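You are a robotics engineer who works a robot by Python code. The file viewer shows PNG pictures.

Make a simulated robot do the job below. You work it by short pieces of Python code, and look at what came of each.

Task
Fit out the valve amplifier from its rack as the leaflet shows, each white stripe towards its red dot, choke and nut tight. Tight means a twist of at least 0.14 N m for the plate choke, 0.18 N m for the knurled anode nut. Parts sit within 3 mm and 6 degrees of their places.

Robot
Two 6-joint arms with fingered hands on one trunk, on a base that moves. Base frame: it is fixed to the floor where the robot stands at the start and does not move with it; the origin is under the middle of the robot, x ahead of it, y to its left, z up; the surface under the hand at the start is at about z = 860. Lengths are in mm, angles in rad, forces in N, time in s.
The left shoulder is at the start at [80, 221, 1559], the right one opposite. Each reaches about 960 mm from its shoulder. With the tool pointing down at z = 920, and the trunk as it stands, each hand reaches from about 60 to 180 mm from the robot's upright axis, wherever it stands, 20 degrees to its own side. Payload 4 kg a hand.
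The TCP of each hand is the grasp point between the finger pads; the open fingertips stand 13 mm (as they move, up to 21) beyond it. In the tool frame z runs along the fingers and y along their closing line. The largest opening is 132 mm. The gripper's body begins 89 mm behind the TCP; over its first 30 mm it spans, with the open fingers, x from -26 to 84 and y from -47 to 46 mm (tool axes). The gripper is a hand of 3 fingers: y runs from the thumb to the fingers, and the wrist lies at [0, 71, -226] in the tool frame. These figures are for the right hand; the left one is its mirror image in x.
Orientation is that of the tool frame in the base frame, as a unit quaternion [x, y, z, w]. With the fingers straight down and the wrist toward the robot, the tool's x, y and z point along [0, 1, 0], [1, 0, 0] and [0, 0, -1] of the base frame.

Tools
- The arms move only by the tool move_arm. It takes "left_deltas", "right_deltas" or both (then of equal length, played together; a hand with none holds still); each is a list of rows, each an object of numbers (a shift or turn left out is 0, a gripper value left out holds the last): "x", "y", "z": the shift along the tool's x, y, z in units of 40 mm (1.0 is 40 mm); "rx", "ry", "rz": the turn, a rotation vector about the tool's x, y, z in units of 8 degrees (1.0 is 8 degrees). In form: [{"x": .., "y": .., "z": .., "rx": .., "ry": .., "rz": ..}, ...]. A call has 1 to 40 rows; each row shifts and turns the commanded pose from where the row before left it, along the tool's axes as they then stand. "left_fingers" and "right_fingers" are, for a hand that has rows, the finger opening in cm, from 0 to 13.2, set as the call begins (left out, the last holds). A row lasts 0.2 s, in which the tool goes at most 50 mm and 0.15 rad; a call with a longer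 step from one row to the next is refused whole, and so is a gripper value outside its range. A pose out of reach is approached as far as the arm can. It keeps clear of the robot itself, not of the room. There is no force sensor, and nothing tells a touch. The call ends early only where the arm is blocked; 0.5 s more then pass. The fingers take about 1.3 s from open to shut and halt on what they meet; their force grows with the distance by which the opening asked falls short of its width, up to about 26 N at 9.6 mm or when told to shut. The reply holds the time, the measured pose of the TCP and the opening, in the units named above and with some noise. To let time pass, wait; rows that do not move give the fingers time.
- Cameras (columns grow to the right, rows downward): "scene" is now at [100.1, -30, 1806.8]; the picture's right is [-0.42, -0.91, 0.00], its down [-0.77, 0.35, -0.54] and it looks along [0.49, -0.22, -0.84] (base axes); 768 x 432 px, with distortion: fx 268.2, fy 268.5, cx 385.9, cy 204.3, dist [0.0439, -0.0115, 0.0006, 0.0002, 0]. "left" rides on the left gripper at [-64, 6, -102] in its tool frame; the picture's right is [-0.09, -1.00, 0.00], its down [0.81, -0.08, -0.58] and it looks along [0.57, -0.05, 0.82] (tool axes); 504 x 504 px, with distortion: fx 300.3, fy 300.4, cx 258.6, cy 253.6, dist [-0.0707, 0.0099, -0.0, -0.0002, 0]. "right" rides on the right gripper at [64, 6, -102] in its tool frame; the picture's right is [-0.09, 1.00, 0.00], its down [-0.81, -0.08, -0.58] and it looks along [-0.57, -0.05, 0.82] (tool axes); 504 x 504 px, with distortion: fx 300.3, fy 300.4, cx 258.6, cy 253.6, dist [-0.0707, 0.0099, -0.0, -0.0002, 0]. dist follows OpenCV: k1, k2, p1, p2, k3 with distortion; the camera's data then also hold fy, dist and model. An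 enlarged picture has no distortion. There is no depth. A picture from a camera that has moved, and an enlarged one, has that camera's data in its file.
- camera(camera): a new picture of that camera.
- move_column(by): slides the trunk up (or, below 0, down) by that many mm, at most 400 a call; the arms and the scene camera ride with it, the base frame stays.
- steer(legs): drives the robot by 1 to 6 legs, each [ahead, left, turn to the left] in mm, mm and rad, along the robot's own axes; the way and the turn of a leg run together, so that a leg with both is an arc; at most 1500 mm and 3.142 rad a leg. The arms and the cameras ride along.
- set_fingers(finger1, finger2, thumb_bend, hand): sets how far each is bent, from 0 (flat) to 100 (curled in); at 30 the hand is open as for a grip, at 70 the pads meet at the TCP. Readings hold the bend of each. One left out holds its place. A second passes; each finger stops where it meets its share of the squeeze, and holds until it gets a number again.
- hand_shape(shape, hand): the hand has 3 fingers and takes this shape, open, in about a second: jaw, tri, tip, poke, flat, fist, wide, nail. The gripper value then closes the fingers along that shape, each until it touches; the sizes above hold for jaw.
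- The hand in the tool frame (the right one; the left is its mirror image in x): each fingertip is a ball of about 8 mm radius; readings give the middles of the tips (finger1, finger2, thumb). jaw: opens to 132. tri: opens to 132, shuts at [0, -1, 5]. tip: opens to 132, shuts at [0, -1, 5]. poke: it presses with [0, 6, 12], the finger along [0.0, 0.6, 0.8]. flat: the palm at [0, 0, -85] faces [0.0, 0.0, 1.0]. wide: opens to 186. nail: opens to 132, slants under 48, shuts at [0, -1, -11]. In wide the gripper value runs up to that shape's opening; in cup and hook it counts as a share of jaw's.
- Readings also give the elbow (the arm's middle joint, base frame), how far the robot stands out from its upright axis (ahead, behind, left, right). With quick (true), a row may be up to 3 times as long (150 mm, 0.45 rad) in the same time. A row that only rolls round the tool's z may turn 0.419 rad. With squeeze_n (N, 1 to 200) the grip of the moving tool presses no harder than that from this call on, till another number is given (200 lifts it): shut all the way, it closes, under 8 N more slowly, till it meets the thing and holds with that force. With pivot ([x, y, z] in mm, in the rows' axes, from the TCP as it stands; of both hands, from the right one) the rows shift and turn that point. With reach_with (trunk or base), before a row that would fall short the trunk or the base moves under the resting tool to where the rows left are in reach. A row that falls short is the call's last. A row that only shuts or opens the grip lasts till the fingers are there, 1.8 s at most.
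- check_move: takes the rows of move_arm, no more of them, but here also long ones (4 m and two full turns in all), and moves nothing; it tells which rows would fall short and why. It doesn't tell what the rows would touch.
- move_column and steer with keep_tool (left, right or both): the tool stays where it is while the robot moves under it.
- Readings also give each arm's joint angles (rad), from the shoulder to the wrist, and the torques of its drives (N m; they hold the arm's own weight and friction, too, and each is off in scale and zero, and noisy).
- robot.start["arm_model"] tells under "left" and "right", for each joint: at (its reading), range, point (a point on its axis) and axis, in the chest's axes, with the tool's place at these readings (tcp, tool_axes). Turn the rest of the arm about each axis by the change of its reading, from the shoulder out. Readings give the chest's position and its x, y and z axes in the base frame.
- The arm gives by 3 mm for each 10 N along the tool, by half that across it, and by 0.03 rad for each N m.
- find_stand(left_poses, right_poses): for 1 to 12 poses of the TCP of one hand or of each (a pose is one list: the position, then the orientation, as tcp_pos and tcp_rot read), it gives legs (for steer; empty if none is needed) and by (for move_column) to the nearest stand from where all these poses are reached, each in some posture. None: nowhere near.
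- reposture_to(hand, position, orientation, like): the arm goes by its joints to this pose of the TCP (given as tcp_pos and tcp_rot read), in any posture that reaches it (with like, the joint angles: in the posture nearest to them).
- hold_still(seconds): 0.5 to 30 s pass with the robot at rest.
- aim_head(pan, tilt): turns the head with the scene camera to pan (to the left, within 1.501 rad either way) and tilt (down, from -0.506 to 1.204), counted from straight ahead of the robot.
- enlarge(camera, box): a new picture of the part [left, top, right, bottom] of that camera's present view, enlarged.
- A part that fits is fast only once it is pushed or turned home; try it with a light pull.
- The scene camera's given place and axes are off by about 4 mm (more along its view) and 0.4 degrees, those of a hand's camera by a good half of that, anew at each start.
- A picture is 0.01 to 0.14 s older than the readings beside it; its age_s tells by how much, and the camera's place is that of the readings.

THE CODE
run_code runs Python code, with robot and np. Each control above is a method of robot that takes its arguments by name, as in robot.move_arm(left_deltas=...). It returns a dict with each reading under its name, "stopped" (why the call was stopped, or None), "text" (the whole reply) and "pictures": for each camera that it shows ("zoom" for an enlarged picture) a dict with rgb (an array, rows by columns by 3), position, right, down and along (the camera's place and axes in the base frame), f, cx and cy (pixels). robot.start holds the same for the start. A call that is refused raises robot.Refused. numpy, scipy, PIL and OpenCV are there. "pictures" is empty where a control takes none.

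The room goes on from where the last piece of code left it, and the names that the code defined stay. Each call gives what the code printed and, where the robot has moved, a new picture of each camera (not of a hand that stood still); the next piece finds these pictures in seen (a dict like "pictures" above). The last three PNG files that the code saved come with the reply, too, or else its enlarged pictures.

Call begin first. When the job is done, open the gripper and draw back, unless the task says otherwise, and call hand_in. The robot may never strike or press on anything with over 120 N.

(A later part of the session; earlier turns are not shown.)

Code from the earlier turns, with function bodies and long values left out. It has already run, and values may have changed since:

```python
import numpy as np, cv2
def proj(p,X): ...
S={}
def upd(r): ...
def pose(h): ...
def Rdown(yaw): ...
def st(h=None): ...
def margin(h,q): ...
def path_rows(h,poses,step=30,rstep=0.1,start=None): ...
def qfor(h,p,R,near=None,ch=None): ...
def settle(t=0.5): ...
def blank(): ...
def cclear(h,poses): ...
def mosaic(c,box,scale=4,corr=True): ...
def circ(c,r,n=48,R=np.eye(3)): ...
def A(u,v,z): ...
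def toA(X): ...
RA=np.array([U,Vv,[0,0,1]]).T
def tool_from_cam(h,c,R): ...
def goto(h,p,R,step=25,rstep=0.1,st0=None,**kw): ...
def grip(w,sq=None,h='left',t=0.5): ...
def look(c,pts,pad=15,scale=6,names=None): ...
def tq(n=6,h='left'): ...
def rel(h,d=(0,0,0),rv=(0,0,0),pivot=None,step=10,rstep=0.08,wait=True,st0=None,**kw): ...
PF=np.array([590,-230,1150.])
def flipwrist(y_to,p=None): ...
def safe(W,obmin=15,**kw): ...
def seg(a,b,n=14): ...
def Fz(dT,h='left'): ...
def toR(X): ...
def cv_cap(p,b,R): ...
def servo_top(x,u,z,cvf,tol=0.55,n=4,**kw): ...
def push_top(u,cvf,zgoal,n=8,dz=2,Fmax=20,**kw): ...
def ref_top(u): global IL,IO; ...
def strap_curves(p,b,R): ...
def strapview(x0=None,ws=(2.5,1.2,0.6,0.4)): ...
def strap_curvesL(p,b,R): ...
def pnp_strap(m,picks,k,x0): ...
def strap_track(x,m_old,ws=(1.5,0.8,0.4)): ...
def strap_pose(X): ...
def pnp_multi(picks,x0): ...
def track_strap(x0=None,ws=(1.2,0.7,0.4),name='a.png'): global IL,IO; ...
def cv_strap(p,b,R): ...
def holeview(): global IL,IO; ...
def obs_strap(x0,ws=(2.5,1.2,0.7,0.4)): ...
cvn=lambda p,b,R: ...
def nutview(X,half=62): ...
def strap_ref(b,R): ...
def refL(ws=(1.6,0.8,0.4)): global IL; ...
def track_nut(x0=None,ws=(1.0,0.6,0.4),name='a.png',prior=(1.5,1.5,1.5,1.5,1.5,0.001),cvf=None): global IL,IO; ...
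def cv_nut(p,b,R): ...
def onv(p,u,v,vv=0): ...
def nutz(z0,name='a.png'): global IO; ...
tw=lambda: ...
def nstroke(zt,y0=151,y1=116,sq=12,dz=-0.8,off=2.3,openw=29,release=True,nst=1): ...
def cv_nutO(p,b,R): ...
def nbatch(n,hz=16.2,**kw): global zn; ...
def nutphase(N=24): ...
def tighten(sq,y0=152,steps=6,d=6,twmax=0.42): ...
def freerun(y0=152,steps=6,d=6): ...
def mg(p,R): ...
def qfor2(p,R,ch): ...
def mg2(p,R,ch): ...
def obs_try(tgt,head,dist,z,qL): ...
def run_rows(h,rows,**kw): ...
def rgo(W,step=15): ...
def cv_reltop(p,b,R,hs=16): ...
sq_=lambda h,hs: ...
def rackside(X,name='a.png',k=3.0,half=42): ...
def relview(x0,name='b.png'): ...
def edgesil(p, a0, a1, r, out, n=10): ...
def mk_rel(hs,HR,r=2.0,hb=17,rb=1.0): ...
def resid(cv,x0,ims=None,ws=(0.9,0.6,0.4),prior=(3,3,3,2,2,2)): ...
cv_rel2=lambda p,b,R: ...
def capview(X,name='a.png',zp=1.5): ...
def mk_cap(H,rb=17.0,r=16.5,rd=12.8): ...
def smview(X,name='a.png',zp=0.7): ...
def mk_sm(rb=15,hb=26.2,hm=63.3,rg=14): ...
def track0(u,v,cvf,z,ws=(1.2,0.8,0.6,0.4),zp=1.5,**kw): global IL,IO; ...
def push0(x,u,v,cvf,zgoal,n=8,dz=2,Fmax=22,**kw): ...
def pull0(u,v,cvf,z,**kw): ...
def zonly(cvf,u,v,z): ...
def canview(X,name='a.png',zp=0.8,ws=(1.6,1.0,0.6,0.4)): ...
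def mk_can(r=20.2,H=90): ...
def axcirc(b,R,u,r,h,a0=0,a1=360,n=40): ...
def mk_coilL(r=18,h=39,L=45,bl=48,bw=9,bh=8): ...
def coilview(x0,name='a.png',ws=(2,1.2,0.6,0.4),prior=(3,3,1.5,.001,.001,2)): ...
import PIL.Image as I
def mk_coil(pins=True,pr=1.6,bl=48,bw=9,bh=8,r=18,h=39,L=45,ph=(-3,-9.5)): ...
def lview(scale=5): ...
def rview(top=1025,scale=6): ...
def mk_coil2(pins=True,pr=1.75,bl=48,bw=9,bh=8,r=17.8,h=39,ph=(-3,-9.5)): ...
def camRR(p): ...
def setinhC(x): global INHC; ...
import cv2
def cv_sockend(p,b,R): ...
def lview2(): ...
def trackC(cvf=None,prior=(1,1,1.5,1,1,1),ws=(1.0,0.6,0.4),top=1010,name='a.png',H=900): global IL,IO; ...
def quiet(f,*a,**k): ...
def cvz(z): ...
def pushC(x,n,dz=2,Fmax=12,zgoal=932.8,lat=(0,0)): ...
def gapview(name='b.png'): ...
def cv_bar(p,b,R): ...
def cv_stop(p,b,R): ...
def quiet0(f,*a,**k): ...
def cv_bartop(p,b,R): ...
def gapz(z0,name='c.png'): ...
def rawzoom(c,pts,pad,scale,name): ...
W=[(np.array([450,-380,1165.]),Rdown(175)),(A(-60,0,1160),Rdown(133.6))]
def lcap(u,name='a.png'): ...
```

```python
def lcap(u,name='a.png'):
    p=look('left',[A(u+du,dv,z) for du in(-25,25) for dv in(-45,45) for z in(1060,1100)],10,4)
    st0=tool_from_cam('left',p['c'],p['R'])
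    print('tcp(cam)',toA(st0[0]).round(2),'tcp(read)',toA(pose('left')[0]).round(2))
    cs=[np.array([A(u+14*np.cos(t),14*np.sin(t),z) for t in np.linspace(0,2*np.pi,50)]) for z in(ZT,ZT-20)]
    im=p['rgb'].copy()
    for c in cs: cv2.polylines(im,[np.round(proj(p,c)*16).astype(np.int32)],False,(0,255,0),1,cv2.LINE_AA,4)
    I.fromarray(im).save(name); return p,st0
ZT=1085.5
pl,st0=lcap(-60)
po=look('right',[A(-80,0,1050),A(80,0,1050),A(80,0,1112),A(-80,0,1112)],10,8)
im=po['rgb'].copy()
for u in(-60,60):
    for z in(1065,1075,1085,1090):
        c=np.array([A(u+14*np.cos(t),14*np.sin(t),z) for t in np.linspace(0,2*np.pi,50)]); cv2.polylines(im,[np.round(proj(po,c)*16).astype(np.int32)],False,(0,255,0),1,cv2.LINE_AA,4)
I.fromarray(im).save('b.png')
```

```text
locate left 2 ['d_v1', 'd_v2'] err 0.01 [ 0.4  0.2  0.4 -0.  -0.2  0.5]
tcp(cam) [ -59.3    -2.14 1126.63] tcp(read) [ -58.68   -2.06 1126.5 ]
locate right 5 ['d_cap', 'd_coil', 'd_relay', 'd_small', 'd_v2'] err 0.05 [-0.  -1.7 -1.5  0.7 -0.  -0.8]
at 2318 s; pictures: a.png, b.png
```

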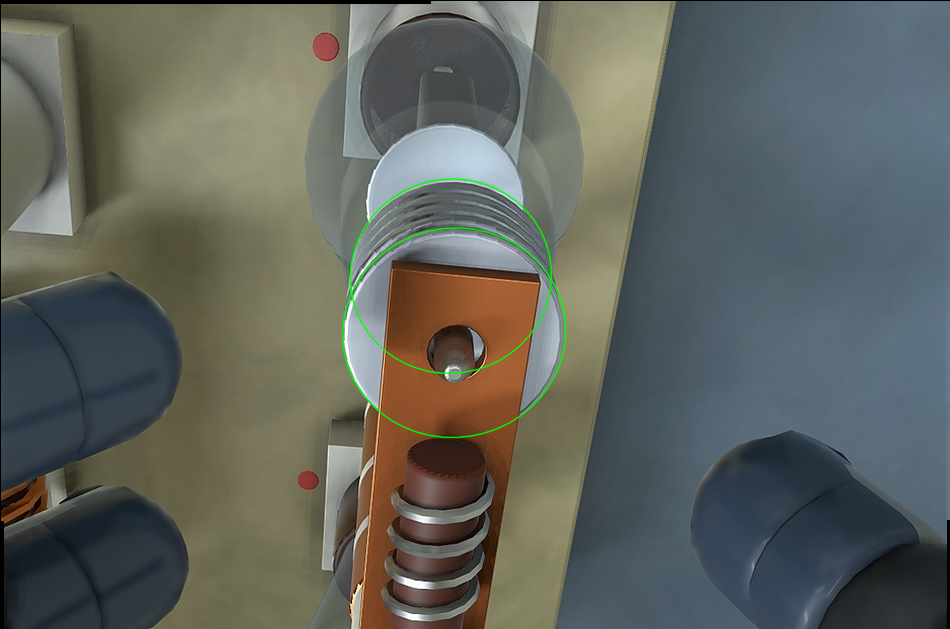

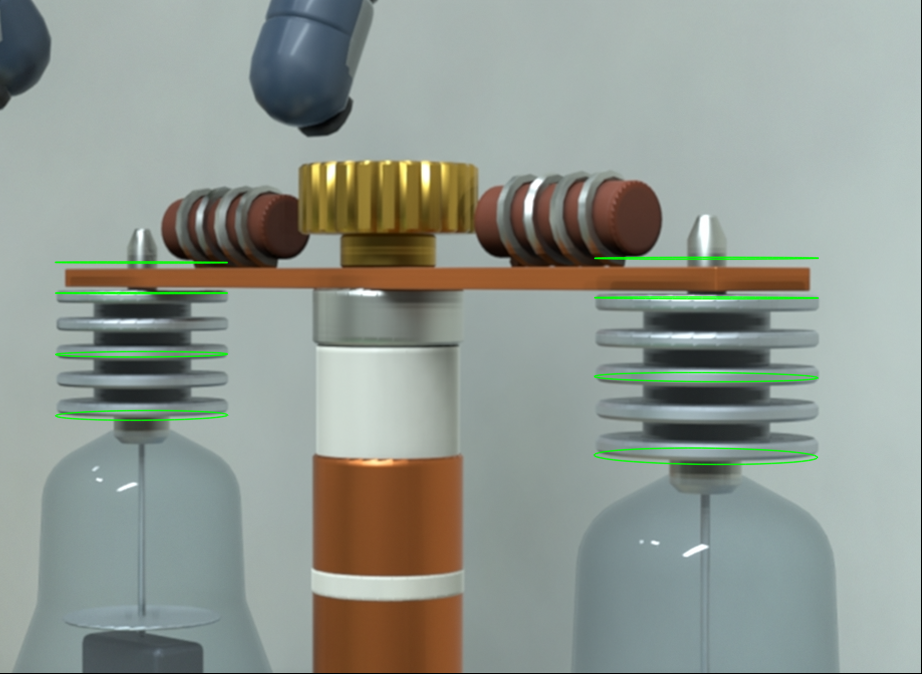

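```python
goto('left',A(-60,1.6,1098),Rdown(133.6),step=8,st0=st0); settle()
pl,st0=lcap(-60)
goto('left',A(-60,1.6,1079.5),Rdown(133.6),step=6,st0=st0); settle()
pl,st0=lcap(-60)
def capview(u,name='b.png',scale=10):
    p=quiet0(look,'right',[A(u+du,dv,z) for du in(-25,25) for dv in(-25,25) for z in(1055,1103)],4,scale)
    I.fromarray(p['rgb']).save(name); return p
po=capview(-60)
```

```text
locate left 2 ['d_v1', 'd_v2'] err 0.01 [-0.8 -0.3  1.  -0.8  1.5 -0.2]
tcp(cam) [ -61.6     0.87 1098.41] tcp(read) [ -60.32    1.58 1097.1 ]
locate left 1 ['d_v1'] err 0.00 [-1.   0.3  0.2  0.3  1.  -0.2]
tcp(cam) [ -60.86    2.14 1078.13] tcp(read) [ -60.43    2.92 1078.6 ]
at 2323 s; pictures: scene, left, a.png, b.png
```

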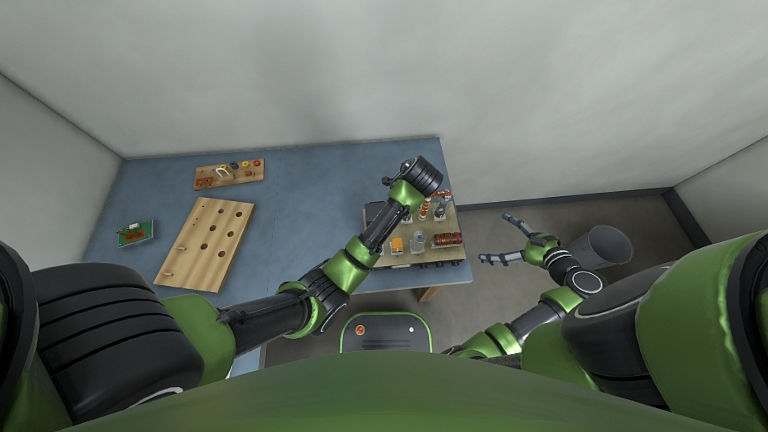

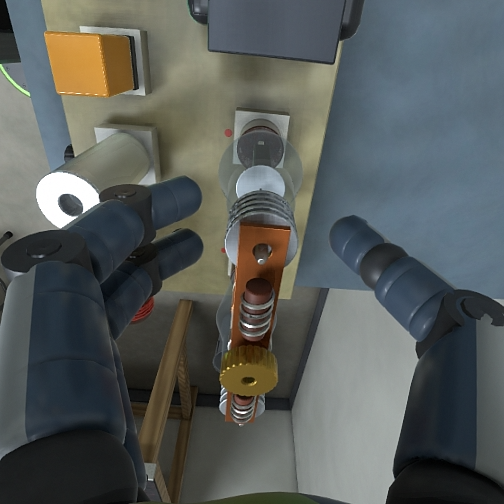

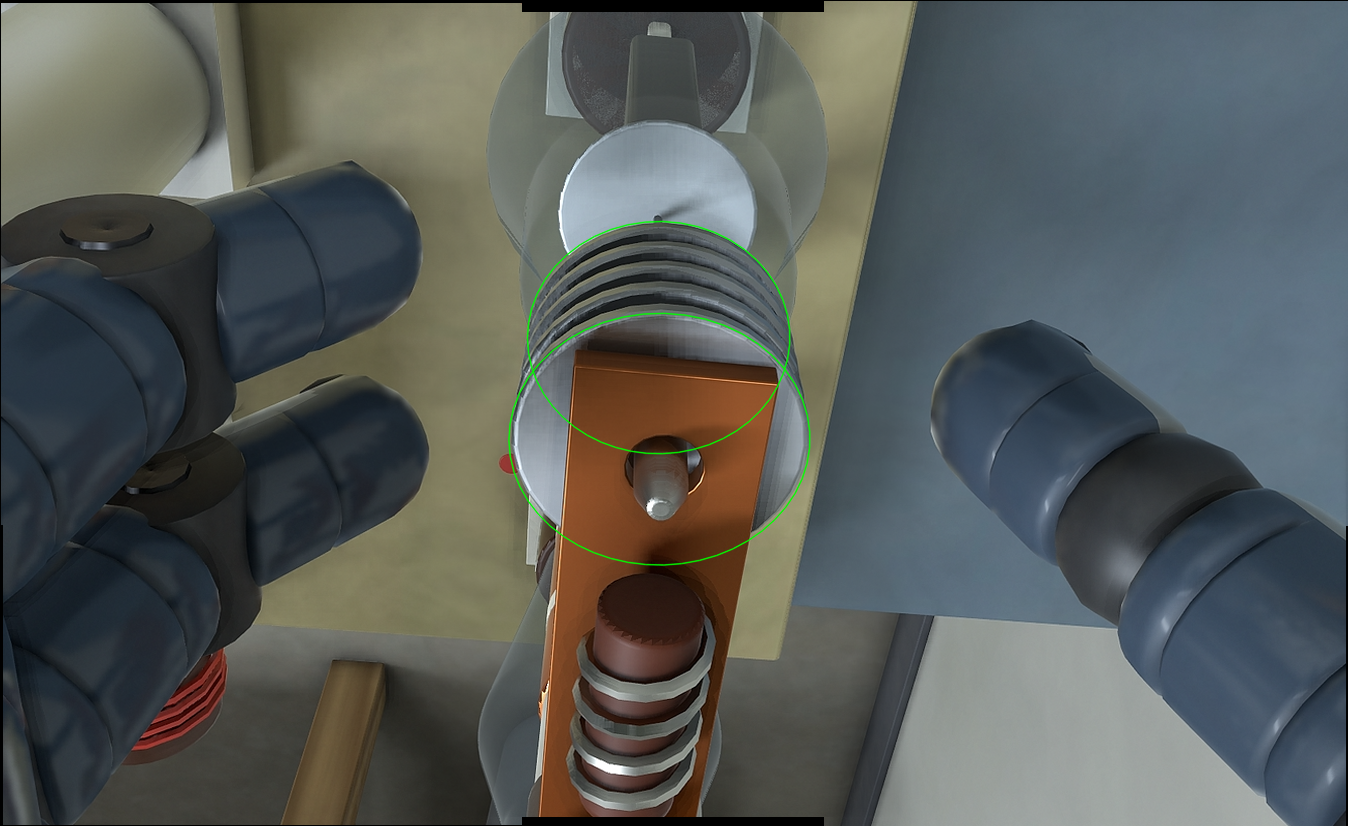

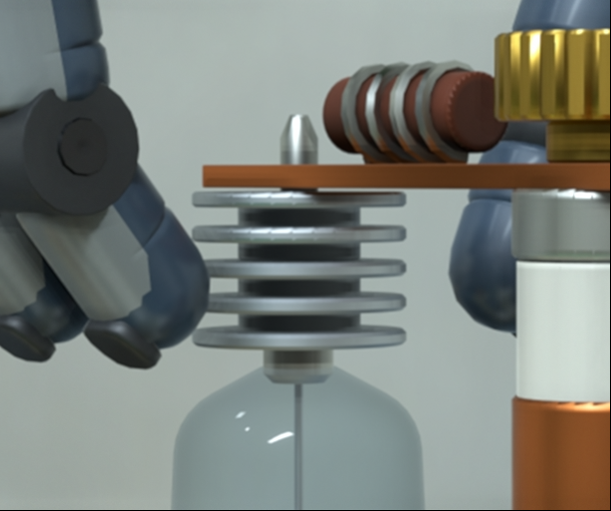

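```python
goto('left',A(-60,1.6,1079.5),Rdown(133.6),step=3,st0=st0); settle()
grip(36,t=0.5)
T0=tq(8)
grip(0,5,t=2.0); F=Fz(tq(6)-T0); print('F amp',(RA.T@F).round(1))
pl,st0=lcap(-60); po=capview(-60)
```

```text
grip 35.2 [[-11.7, 25.3, 6.2], [12.6, 26.0, 4.8], [0.3, -27.2, 3.3]] [59.0, 59.0, 60.0]
grip 20.4 [[-11.7, 19.5, 5.3], [12.0, 18.2, 5.0], [0.0, -19.0, 4.7]] [63.0, 64.0, 64.0]
F amp [ 0.  -0.3  0.9]
locate left 1 ['d_v1'] err 0.00 [-0.9  0.8  0.1  0.8  0.9 -0.3]
tcp(cam) [ -59.3     1.35 1079.47] tcp(read) [ -58.28    1.84 1080.3 ]
at 2337 s; pictures: scene, left, a.png, b.png
```

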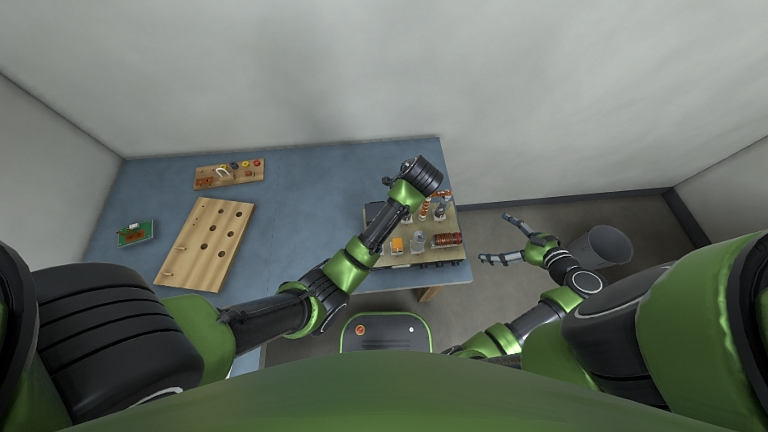

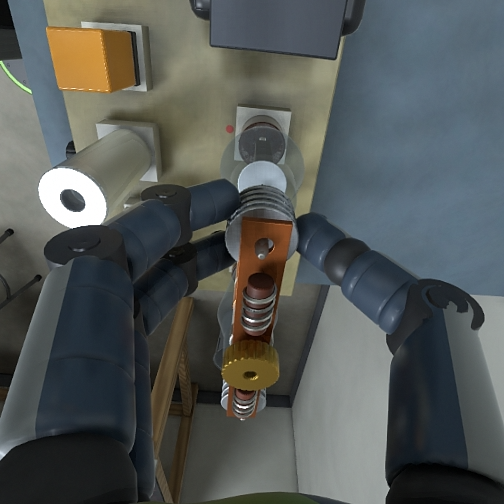

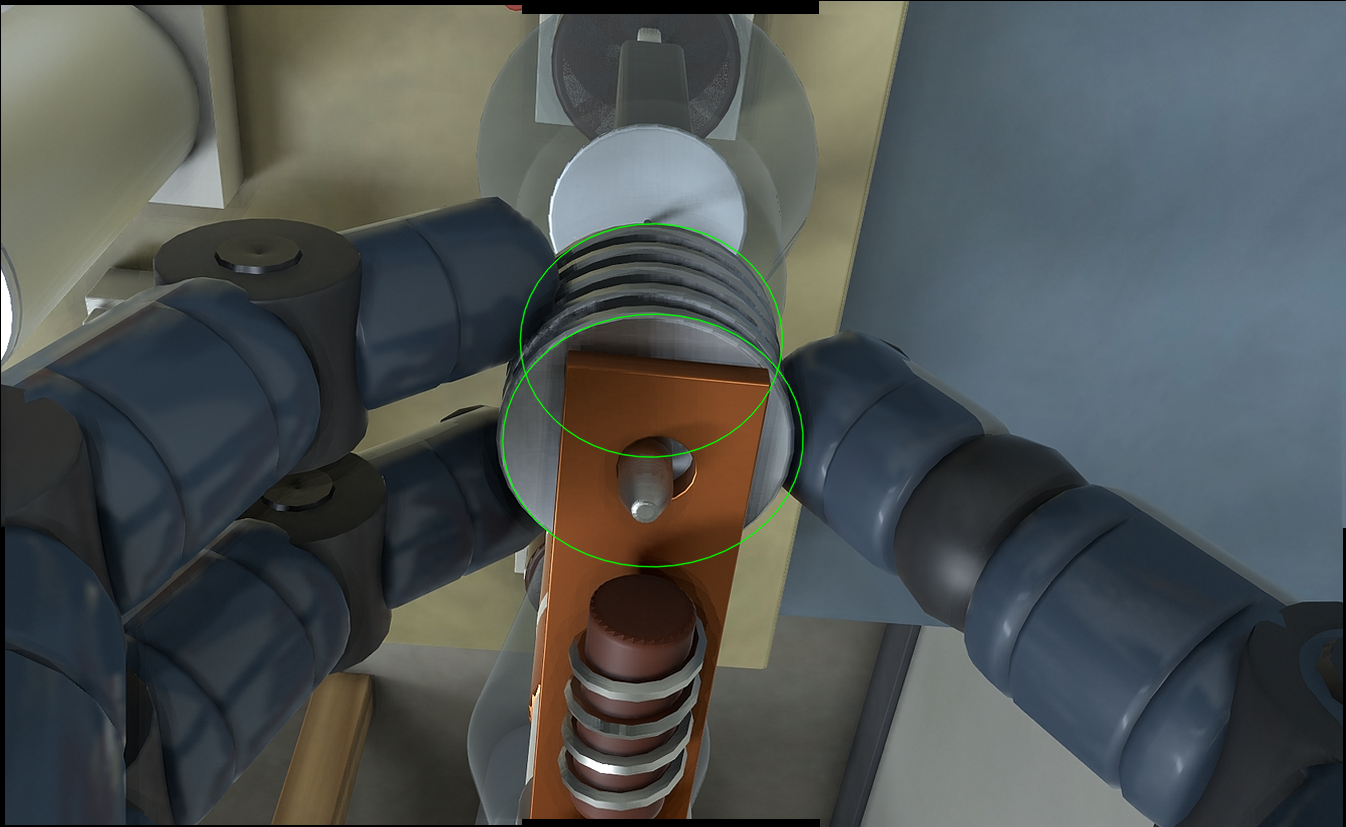

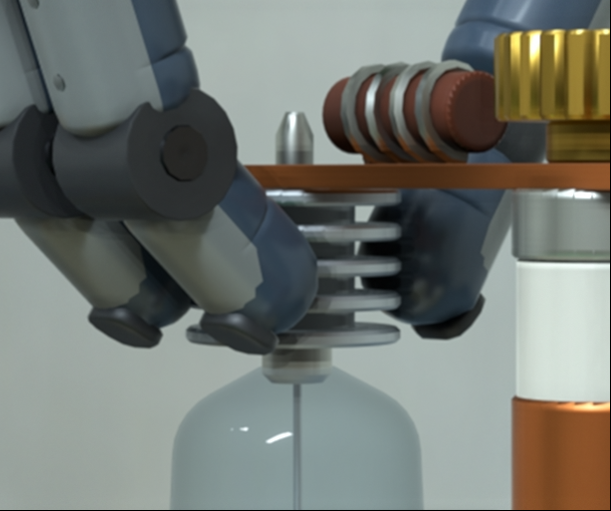

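```python
def pinz(p,u):
    # top of the cap's pin over the strap's top, from the observer
    def cvp(pp,b,R):
        s=np.cross([0,0,1],b-pp['c']); s/=np.linalg.norm(s)
        return [seg(b-0.6*s,b+0.6*s,5)]
    g=p['rgb'].astype(float).mean(2); q=proj(p,np.array([A(u,0,1092),A(u,0,1091)])); k=abs(q[1,1]-q[0,1])
    y=int(q[0,1]); x=int(q[0,0]); row=g[y-2:y+3,x-int(5*k):x+int(4.5*k)].mean(0); bg=np.median(g[int(y-6*k):int(y-5*k),x-int(3*k):x+int(2*k)])
    d=np.abs(row-bg)>12; idx=np.where(d)[0]; xl=x-int(5*k)+idx[0]
    return xl,k
def strip(ps,name='b.png'):
    h=min(p['rgb'].shape[0] for p in ps); I.fromarray(np.hstack([p['rgb'][:h] for p in ps])).save(name)
grip(0,20,t=1.0); F=Fz(tq(6)-T0); print('F amp',(RA.T@F).round(1))
PS=[capview(-60,scale=8)]
for i in range(8):
    s_=rel('left',[0,0,-1.5],step=2); F=RA.T@Fz(tq(4)-T0); print('tcp',toA(pose('left')[0]).round(1),'F',F.round(1),s_,S['left_fingertips'],S['left_grip_width'])
    if -F[2]>7 or s_ or np.hypot(F[0],F[1])>5: break
PS.append(capview(-60,scale=8)); strip(PS)
```

```text
grip 20.2 [[-12.6, 17.8, 5.7], [11.3, 16.4, 4.6], [-0.2, -16.8, 3.0]] [64.0, 66.0, 64.0]
F amp [-0.2 -0.5  2.7]
tcp [ -58.2    2.2 1079.2] F [1.  0.1 1.8] None [[-12.6, 17.8, 5.7], [11.4, 14.7, 4.6], [-0.2, -16.8, 3.0]] 20.0
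tcp [ -58.1    1.6 1077.5] F [-0.3  0.2 -1.9] None [[-11.3, 17.5, 3.4], [11.4, 14.7, 4.6], [-0.2, -16.8, 3.0]] 20.2
tcp [ -58.9    1.8 1077.2] F [ 0.1  0.4 -4.1] None [[-11.3, 17.5, 3.4], [11.4, 14.7, 4.6], [-0.2, -16.8, 3.0]] 20.2
tcp [ -58.8    2.  1076.9] F [ 0.2  0.8 -6. ] None [[-11.3, 17.5, 3.4], [11.4, 14.7, 4.6], [-0.2, -16.8, 3.0]] 20.1
tcp [ -57.7    4.5 1076.2] F [ 0.3  1.2 -7.9] None [[-11.3, 17.5, 3.4], [11.4, 14.7, 4.6], [-0.2, -16.8, 3.0]] 20.1
at 2357 s; pictures: scene, left, b.png
```

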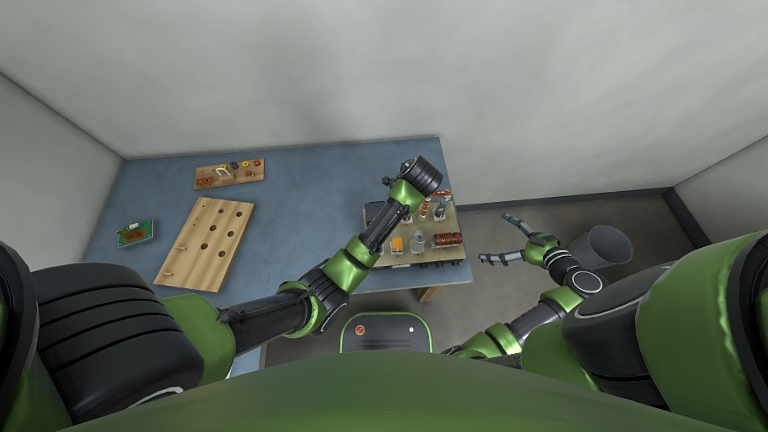

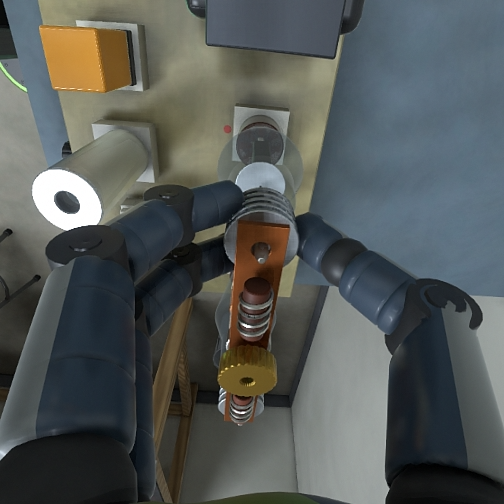

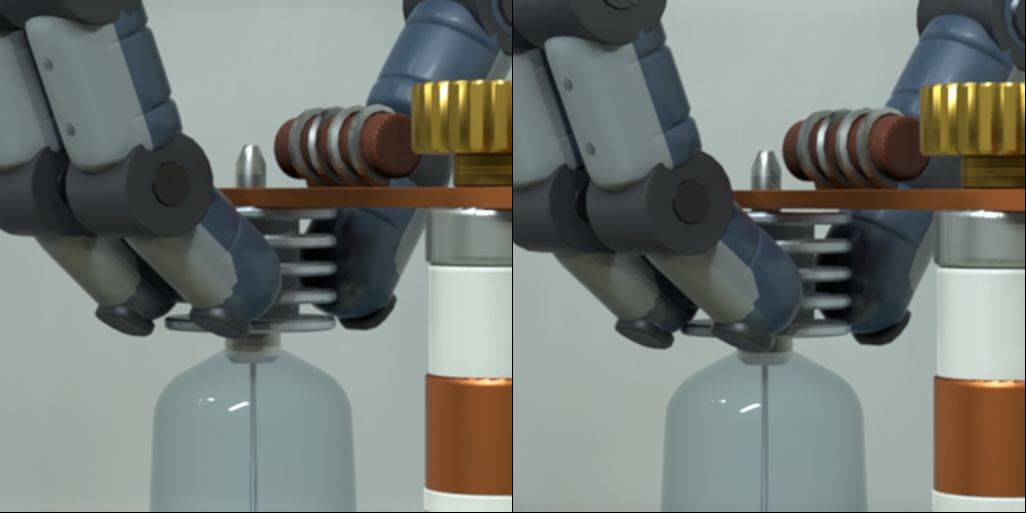

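```python
for i in range(8):
    s_=rel('left',[0,0,-1.5],step=2); F=RA.T@Fz(tq(4)-T0); print('tcp',toA(pose('left')[0]).round(1),'F',F.round(1),s_,S['left_fingertips'],S['left_grip_width'])
    if -F[2]>18.5 or s_ or np.hypot(F[0],F[1])>4.5 or pose('left')[0][2]<1072.5: break
PS=PS[-1:]+[capview(-60,scale=8)]; strip(PS)
```

```text
tcp [ -59.2    3.4 1076.2] F [ 0.7  1.2 -9.6] None [[-11.3, 17.5, 3.4], [12.6, 13.4, 3.5], [-0.2, -16.8, 3.0]] 20.2
tcp [ -58.3    3.6 1075.8] F [  0.7   1.1 -11.5] None [[-11.3, 17.5, 3.4], [12.6, 13.4, 3.5], [-0.2, -16.8, 3.0]] 20.4
tcp [ -58.7    2.8 1074.3] F [  0.6   0.2 -13.7] None [[-11.3, 17.5, 3.4], [11.8, 14.9, 3.4], [-0.2, -16.8, 3.0]] 21.2
tcp [ -58.8    2.7 1073.1] F [  1.3   0.  -15.2] None [[-11.3, 17.5, 3.4], [11.3, 13.7, 3.9], [-0.2, -16.8, 3.0]] 20.6
tcp [ -59.     2.4 1073.2] F [  1.3  -0.1 -15.4] None [[-11.3, 17.5, 3.4], [11.3, 13.7, 3.9], [-0.2, -16.8, 3.0]] 20.6
tcp [ -59.1    2.5 1072.6] F [  1.3  -0.1 -15.6] None [[-11.3, 17.5, 3.4], [11.3, 13.7, 3.9], [-0.2, -16.8, 3.0]] 20.7
tcp [ -58.4    2.8 1070.3] F [  0.3   0.2 -16.5] None [[-11.3, 17.5, 3.4], [11.3, 13.7, 3.9], [0.6, -16.0, 2.6]] 21.0
at 2378 s; pictures: scene, left, b.png
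```

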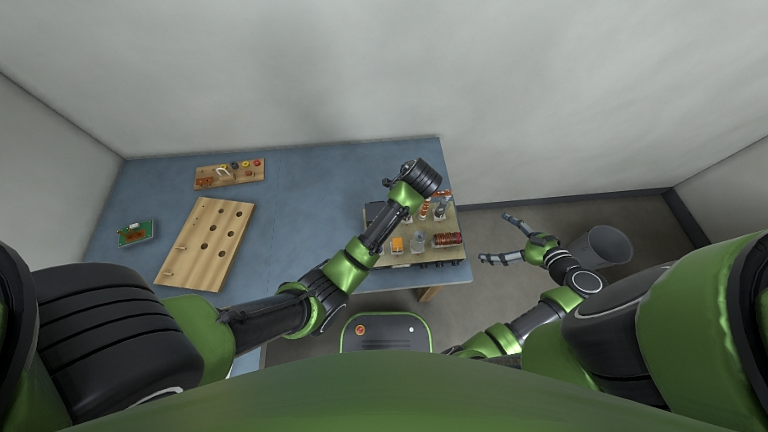

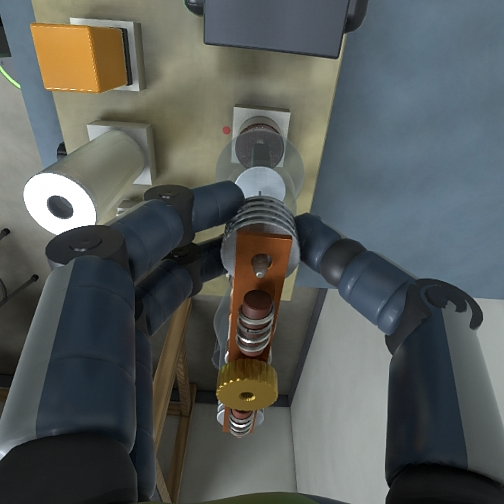

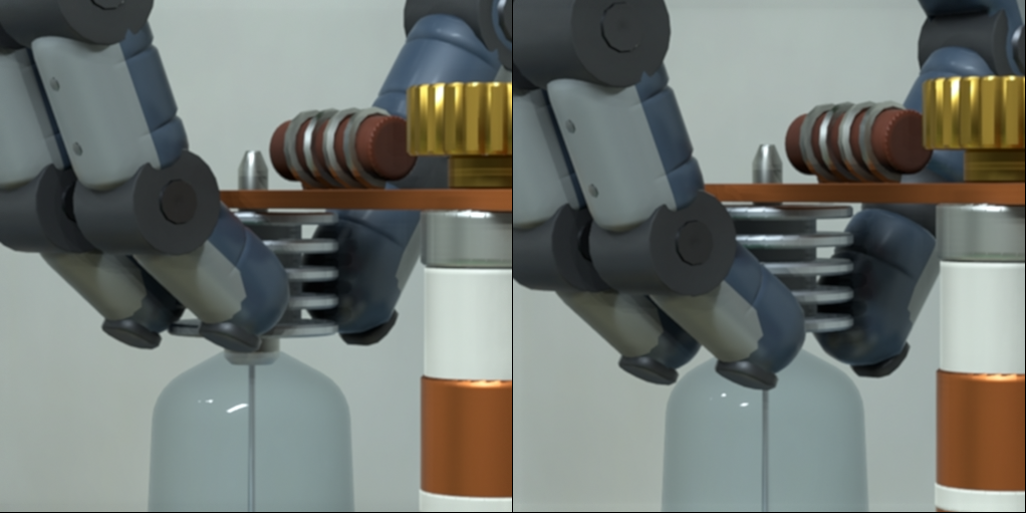

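```python
for dz in (4,3,2,1,1,1,1,1,1):
    s_=rel('left',[0,0,dz],step=2); F=RA.T@Fz(tq(4)-T0); print('tcp',toA(pose('left')[0]).round(1),'F',F.round(1),s_,S['left_fingertips'],S['left_grip_width'])
    if F[2]>2.0 or s_ or np.hypot(F[0],F[1])>4.5: break
PS=PS[-1:]+[capview(-60,scale=8)]; strip(PS)
```

```text
tcp [ -58.6    2.8 1070.7] F [  0.3  -0.5 -10. ] None [[-11.3, 17.5, 3.4], [12.6, 15.3, 4.6], [0.6, -16.0, 2.6]] 20.4
tcp [ -58.5    2.  1070.8] F [-0.1 -0.4 -3.9] None [[-11.3, 17.5, 3.4], [12.6, 15.3, 4.6], [0.6, -16.0, 2.6]] 20.3
tcp [ -57.6    2.1 1071.7] F [ 0.2 -0.1 -0.5] None [[-11.1, 17.0, 4.6], [12.6, 15.3, 4.6], [-0.5, -15.2, 3.2]] 19.3
tcp [ -58.2    2.7 1071.9] F [-0.5  0.5  3.5] None [[-11.1, 17.0, 4.6], [12.6, 15.3, 4.6], [-0.5, -15.2, 3.2]] 18.9
at 2391 s; pictures: scene, b.png
```

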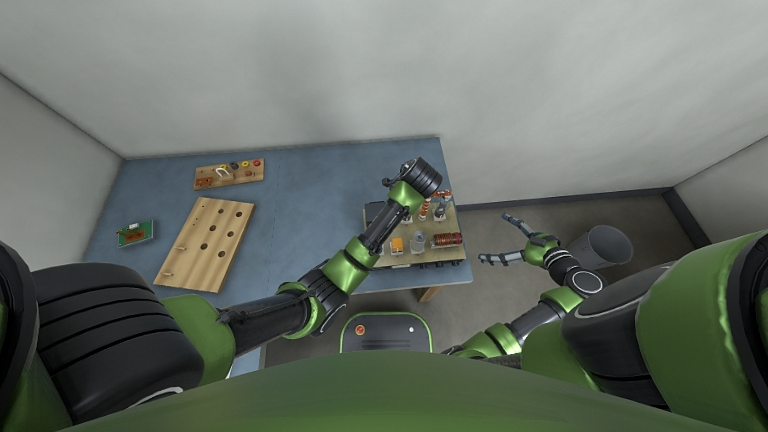

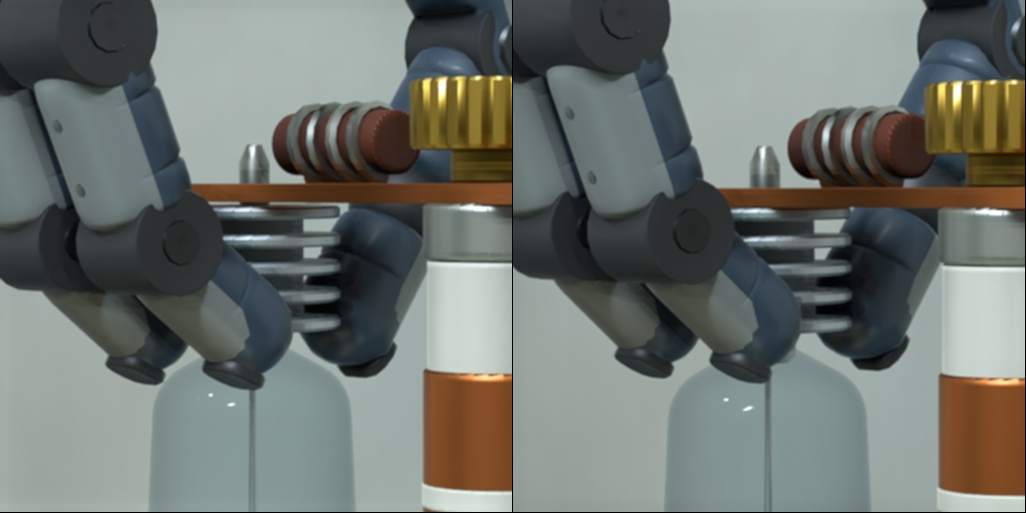

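```python
s_=rel('left',[0,0,-2],step=2); print((RA.T@Fz(tq(4)-T0)).round(1))
grip(52,t=1.0)
rel('left',[0,0,60],step=6); st()
po=look('right',[A(-80,0,1040),A(80,0,1040),A(80,0,1112),A(-80,0,1112)],10,10)
I.fromarray(po['rgb']).save('b.png')
```

```text
[-0.3 -0.  -2.2]
grip 52.4 [[-12.1, 35.2, 4.4], [11.2, 33.9, 4.6], [-0.1, -34.8, 4.3]] [54.0, 55.0, 54.0]
left p [ 291.1 -535.2 1130.4] y [-0.692  0.722  0.002] z [-0.006 -0.002 -1.   ] w 52.5 q [-0.726, 0.272, 0.0, 1.778, -0.487, -1.532, -2.433]
right p [  20.2 -580.8 1077. ] y [-0.085  0.994 -0.075] z [ 0.806  0.025 -0.591] w 131.9 q [1.072, -0.4, 0.0, 2.032, 1.115, -1.279, 2.845]
base [46.4, -99.1, -0.897] chest [45.7, -101.2, 1582.9] t 2400.0 stopped None
locate right 5 ['d_cap', 'd_coil', 'd_relay', 'd_small', 'd_v2'] err 0.02 [-0.6 -0.5 -0.7  0.8  0.   0.6]
at 2400 s; pictures: scene, left, b.png
```

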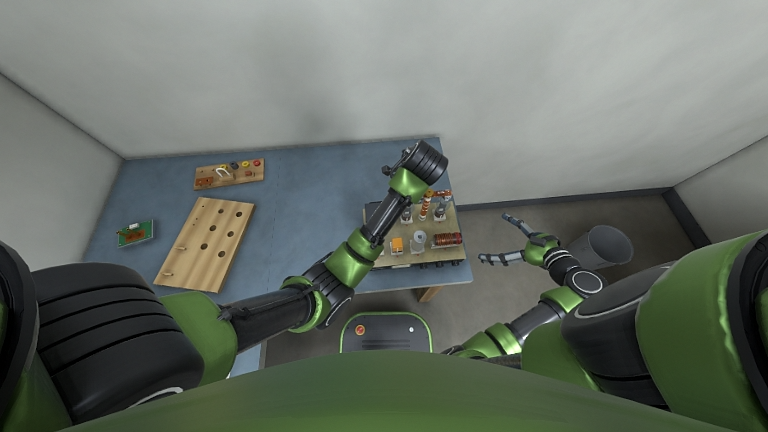

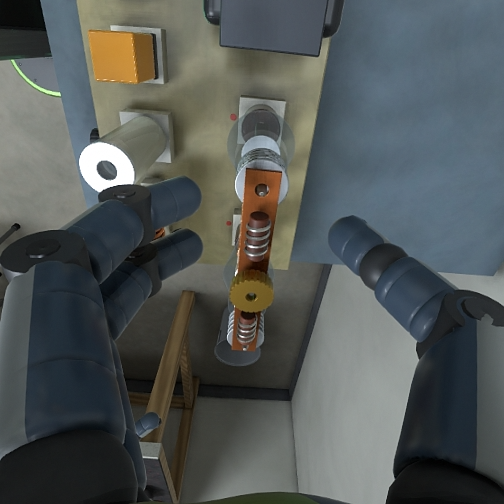

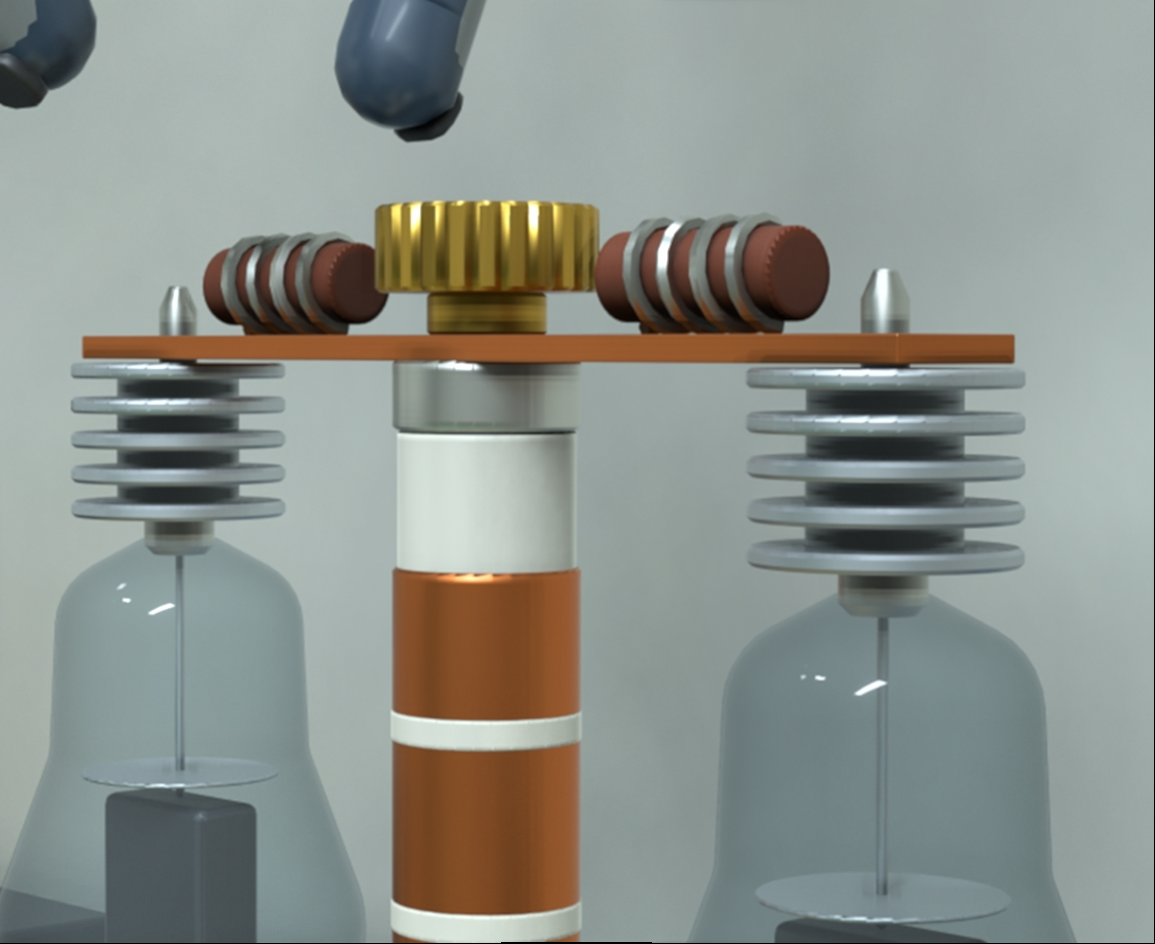

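```python
W=[(A(-60,0,1170),Rdown(133.6)),(A(-110,-60,1175),Rdown(140))]
print(robot.check_move(left_deltas=path_rows('left',W,30,0.1))['text'][:100])
safe(W); grip(132,t=1.0); st()
m=mosaic('left',[60,20,460,420],3); I.fromarray(m['rgb']).save('a.png')
po=look('right',[A(u,v,z) for u in(-200,135) for v in(-170,50) for z in(870,1105)],6,3); I.fromarray(po['rgb']).save('b.png')
```

```text
every row is in reach
left fingertips at the last pose, as now bent (base frame): [[269.0, -424.0, 1
{'leaf': 261, 'wall': 328, 'z': 1148, 'arm': 158, 'ob': 58, 'err': np.float64(0.0), 'margin': 0.25}
grip 131.4 [[-12.2, 73.9, 5.4], [11.4, 74.1, 4.9], [0.3, -74.9, 3.4]] [30.0, 30.0, 30.0]
left p [ 285.6 -456.  1176.8] y [-0.762  0.648 -0.002] z [ 0.004  0.002 -1.   ] w 131.4 q [-0.771, 0.152, 0.0, 2.093, -0.572, -1.761, -2.429]
right p [  20.4 -580.8 1077. ] y [-0.085  0.994 -0.075] z [ 0.806  0.025 -0.591] w 131.9 q [1.07, -0.398, 0.0, 2.032, 1.114, -1.278, 2.847]
base [46.4, -99.1, -0.897] chest [45.0, -101.9, 1583.4] t 2404.1 stopped None
locate right 5 ['d_cap', 'd_coil', 'd_relay', 'd_small', 'd_v2'] err 0.01 [-0.5 -0.5 -0.7  0.8  0.2  0.5]
at 2404 s; pictures: scene, left, a.png, b.png
```

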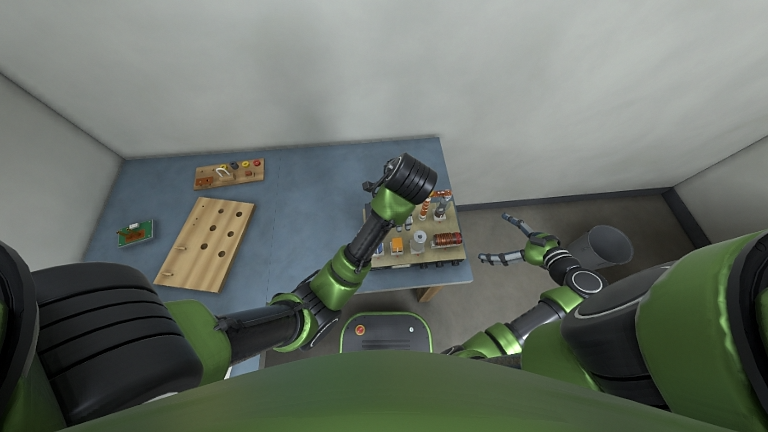

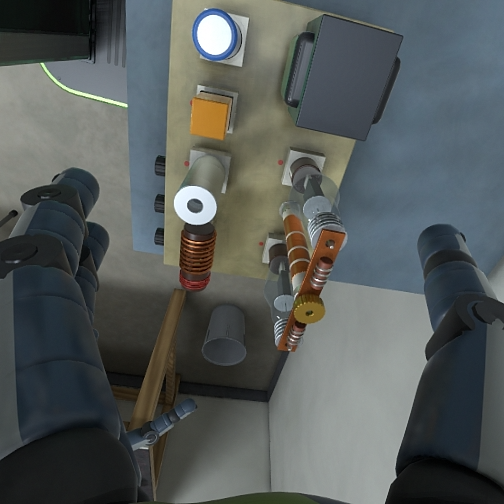

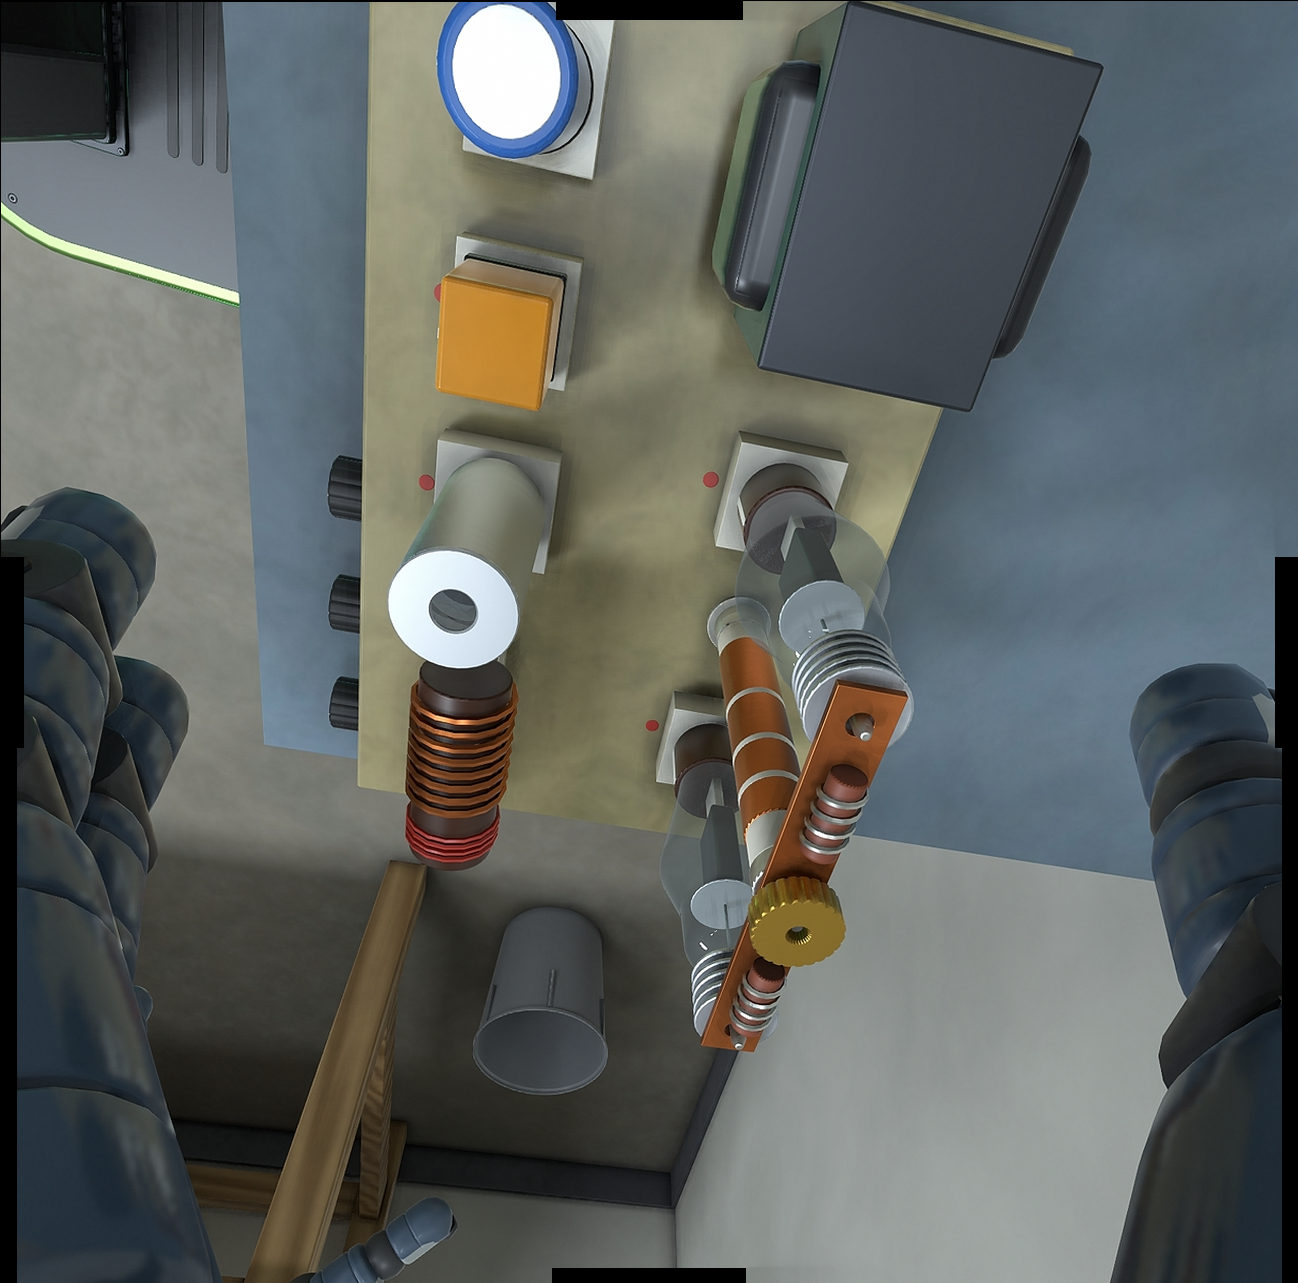

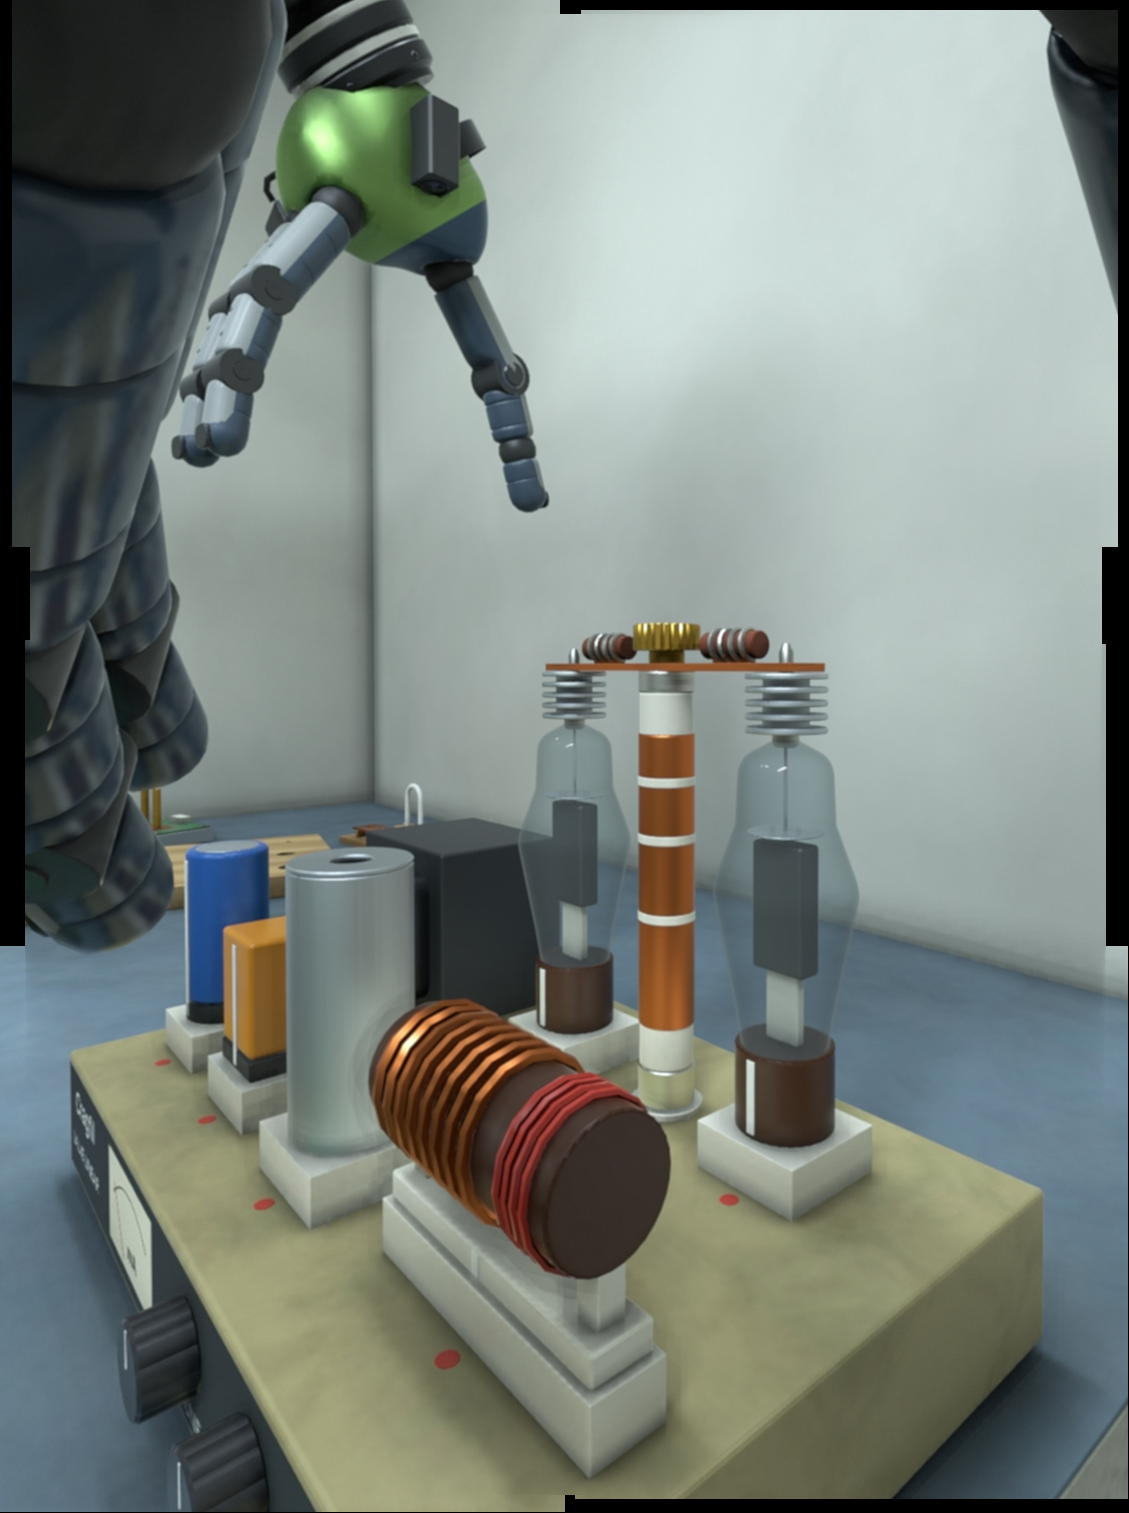

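```python
W=[(np.array([450,-330,1175.]),Rdown(170)),(np.array([560,-200,1160.]),Rdown(195))]
t=robot.check_move(left_deltas=path_rows('left',W,30,0.1))['text']; print(t[:40]); assert 'every row is in reach' in t
safe(W)
pr,Rr=pose('right')
rgo([(pr+[-90,20,10],Rr)])
upd(robot.hold_still(seconds=3)); st()
z=robot.enlarge(camera='scene',box=[340,160,490,290]); I.fromarray(z['pictures']['zoom']['rgb']).save('a.png')
z=robot.enlarge(camera='scene',box=[90,140,290,310]); I.fromarray(z['pictures']['zoom']['rgb']).save('b.png')
```

```text
every row is in reach
left fingertips at
{'leaf': 186, 'wall': 376, 'z': 1138, 'arm': 169, 'ob': 103, 'err': np.float64(0.0), 'margin': 0.19}
{'leaf': 531, 'wall': 526, 'z': 1052, 'arm': 221, 'ob': 123, 'err': np.float64(0.0), 'margin': 0.2}
left p [ 559.8 -199.  1159.5] y [-0.964 -0.265  0.004] z [-0.005  0.004 -1.   ] w 131.4 q [0.187, -0.094, 0.0, 2.325, -0.574, -1.759, -2.41]
right p [ -68.8 -561.8 1085.2] y [-0.084  0.994 -0.074] z [ 0.805  0.024 -0.593] w 131.9 q [1.415, -0.309, 0.0, 1.993, 1.157, -1.613, 2.745]
base [46.4, -99.1, -0.897] chest [46.4, -100.7, 1583.4] t 2413.8 stopped None
at 2414 s; pictures: scene, right, left, a.png, b.png
```

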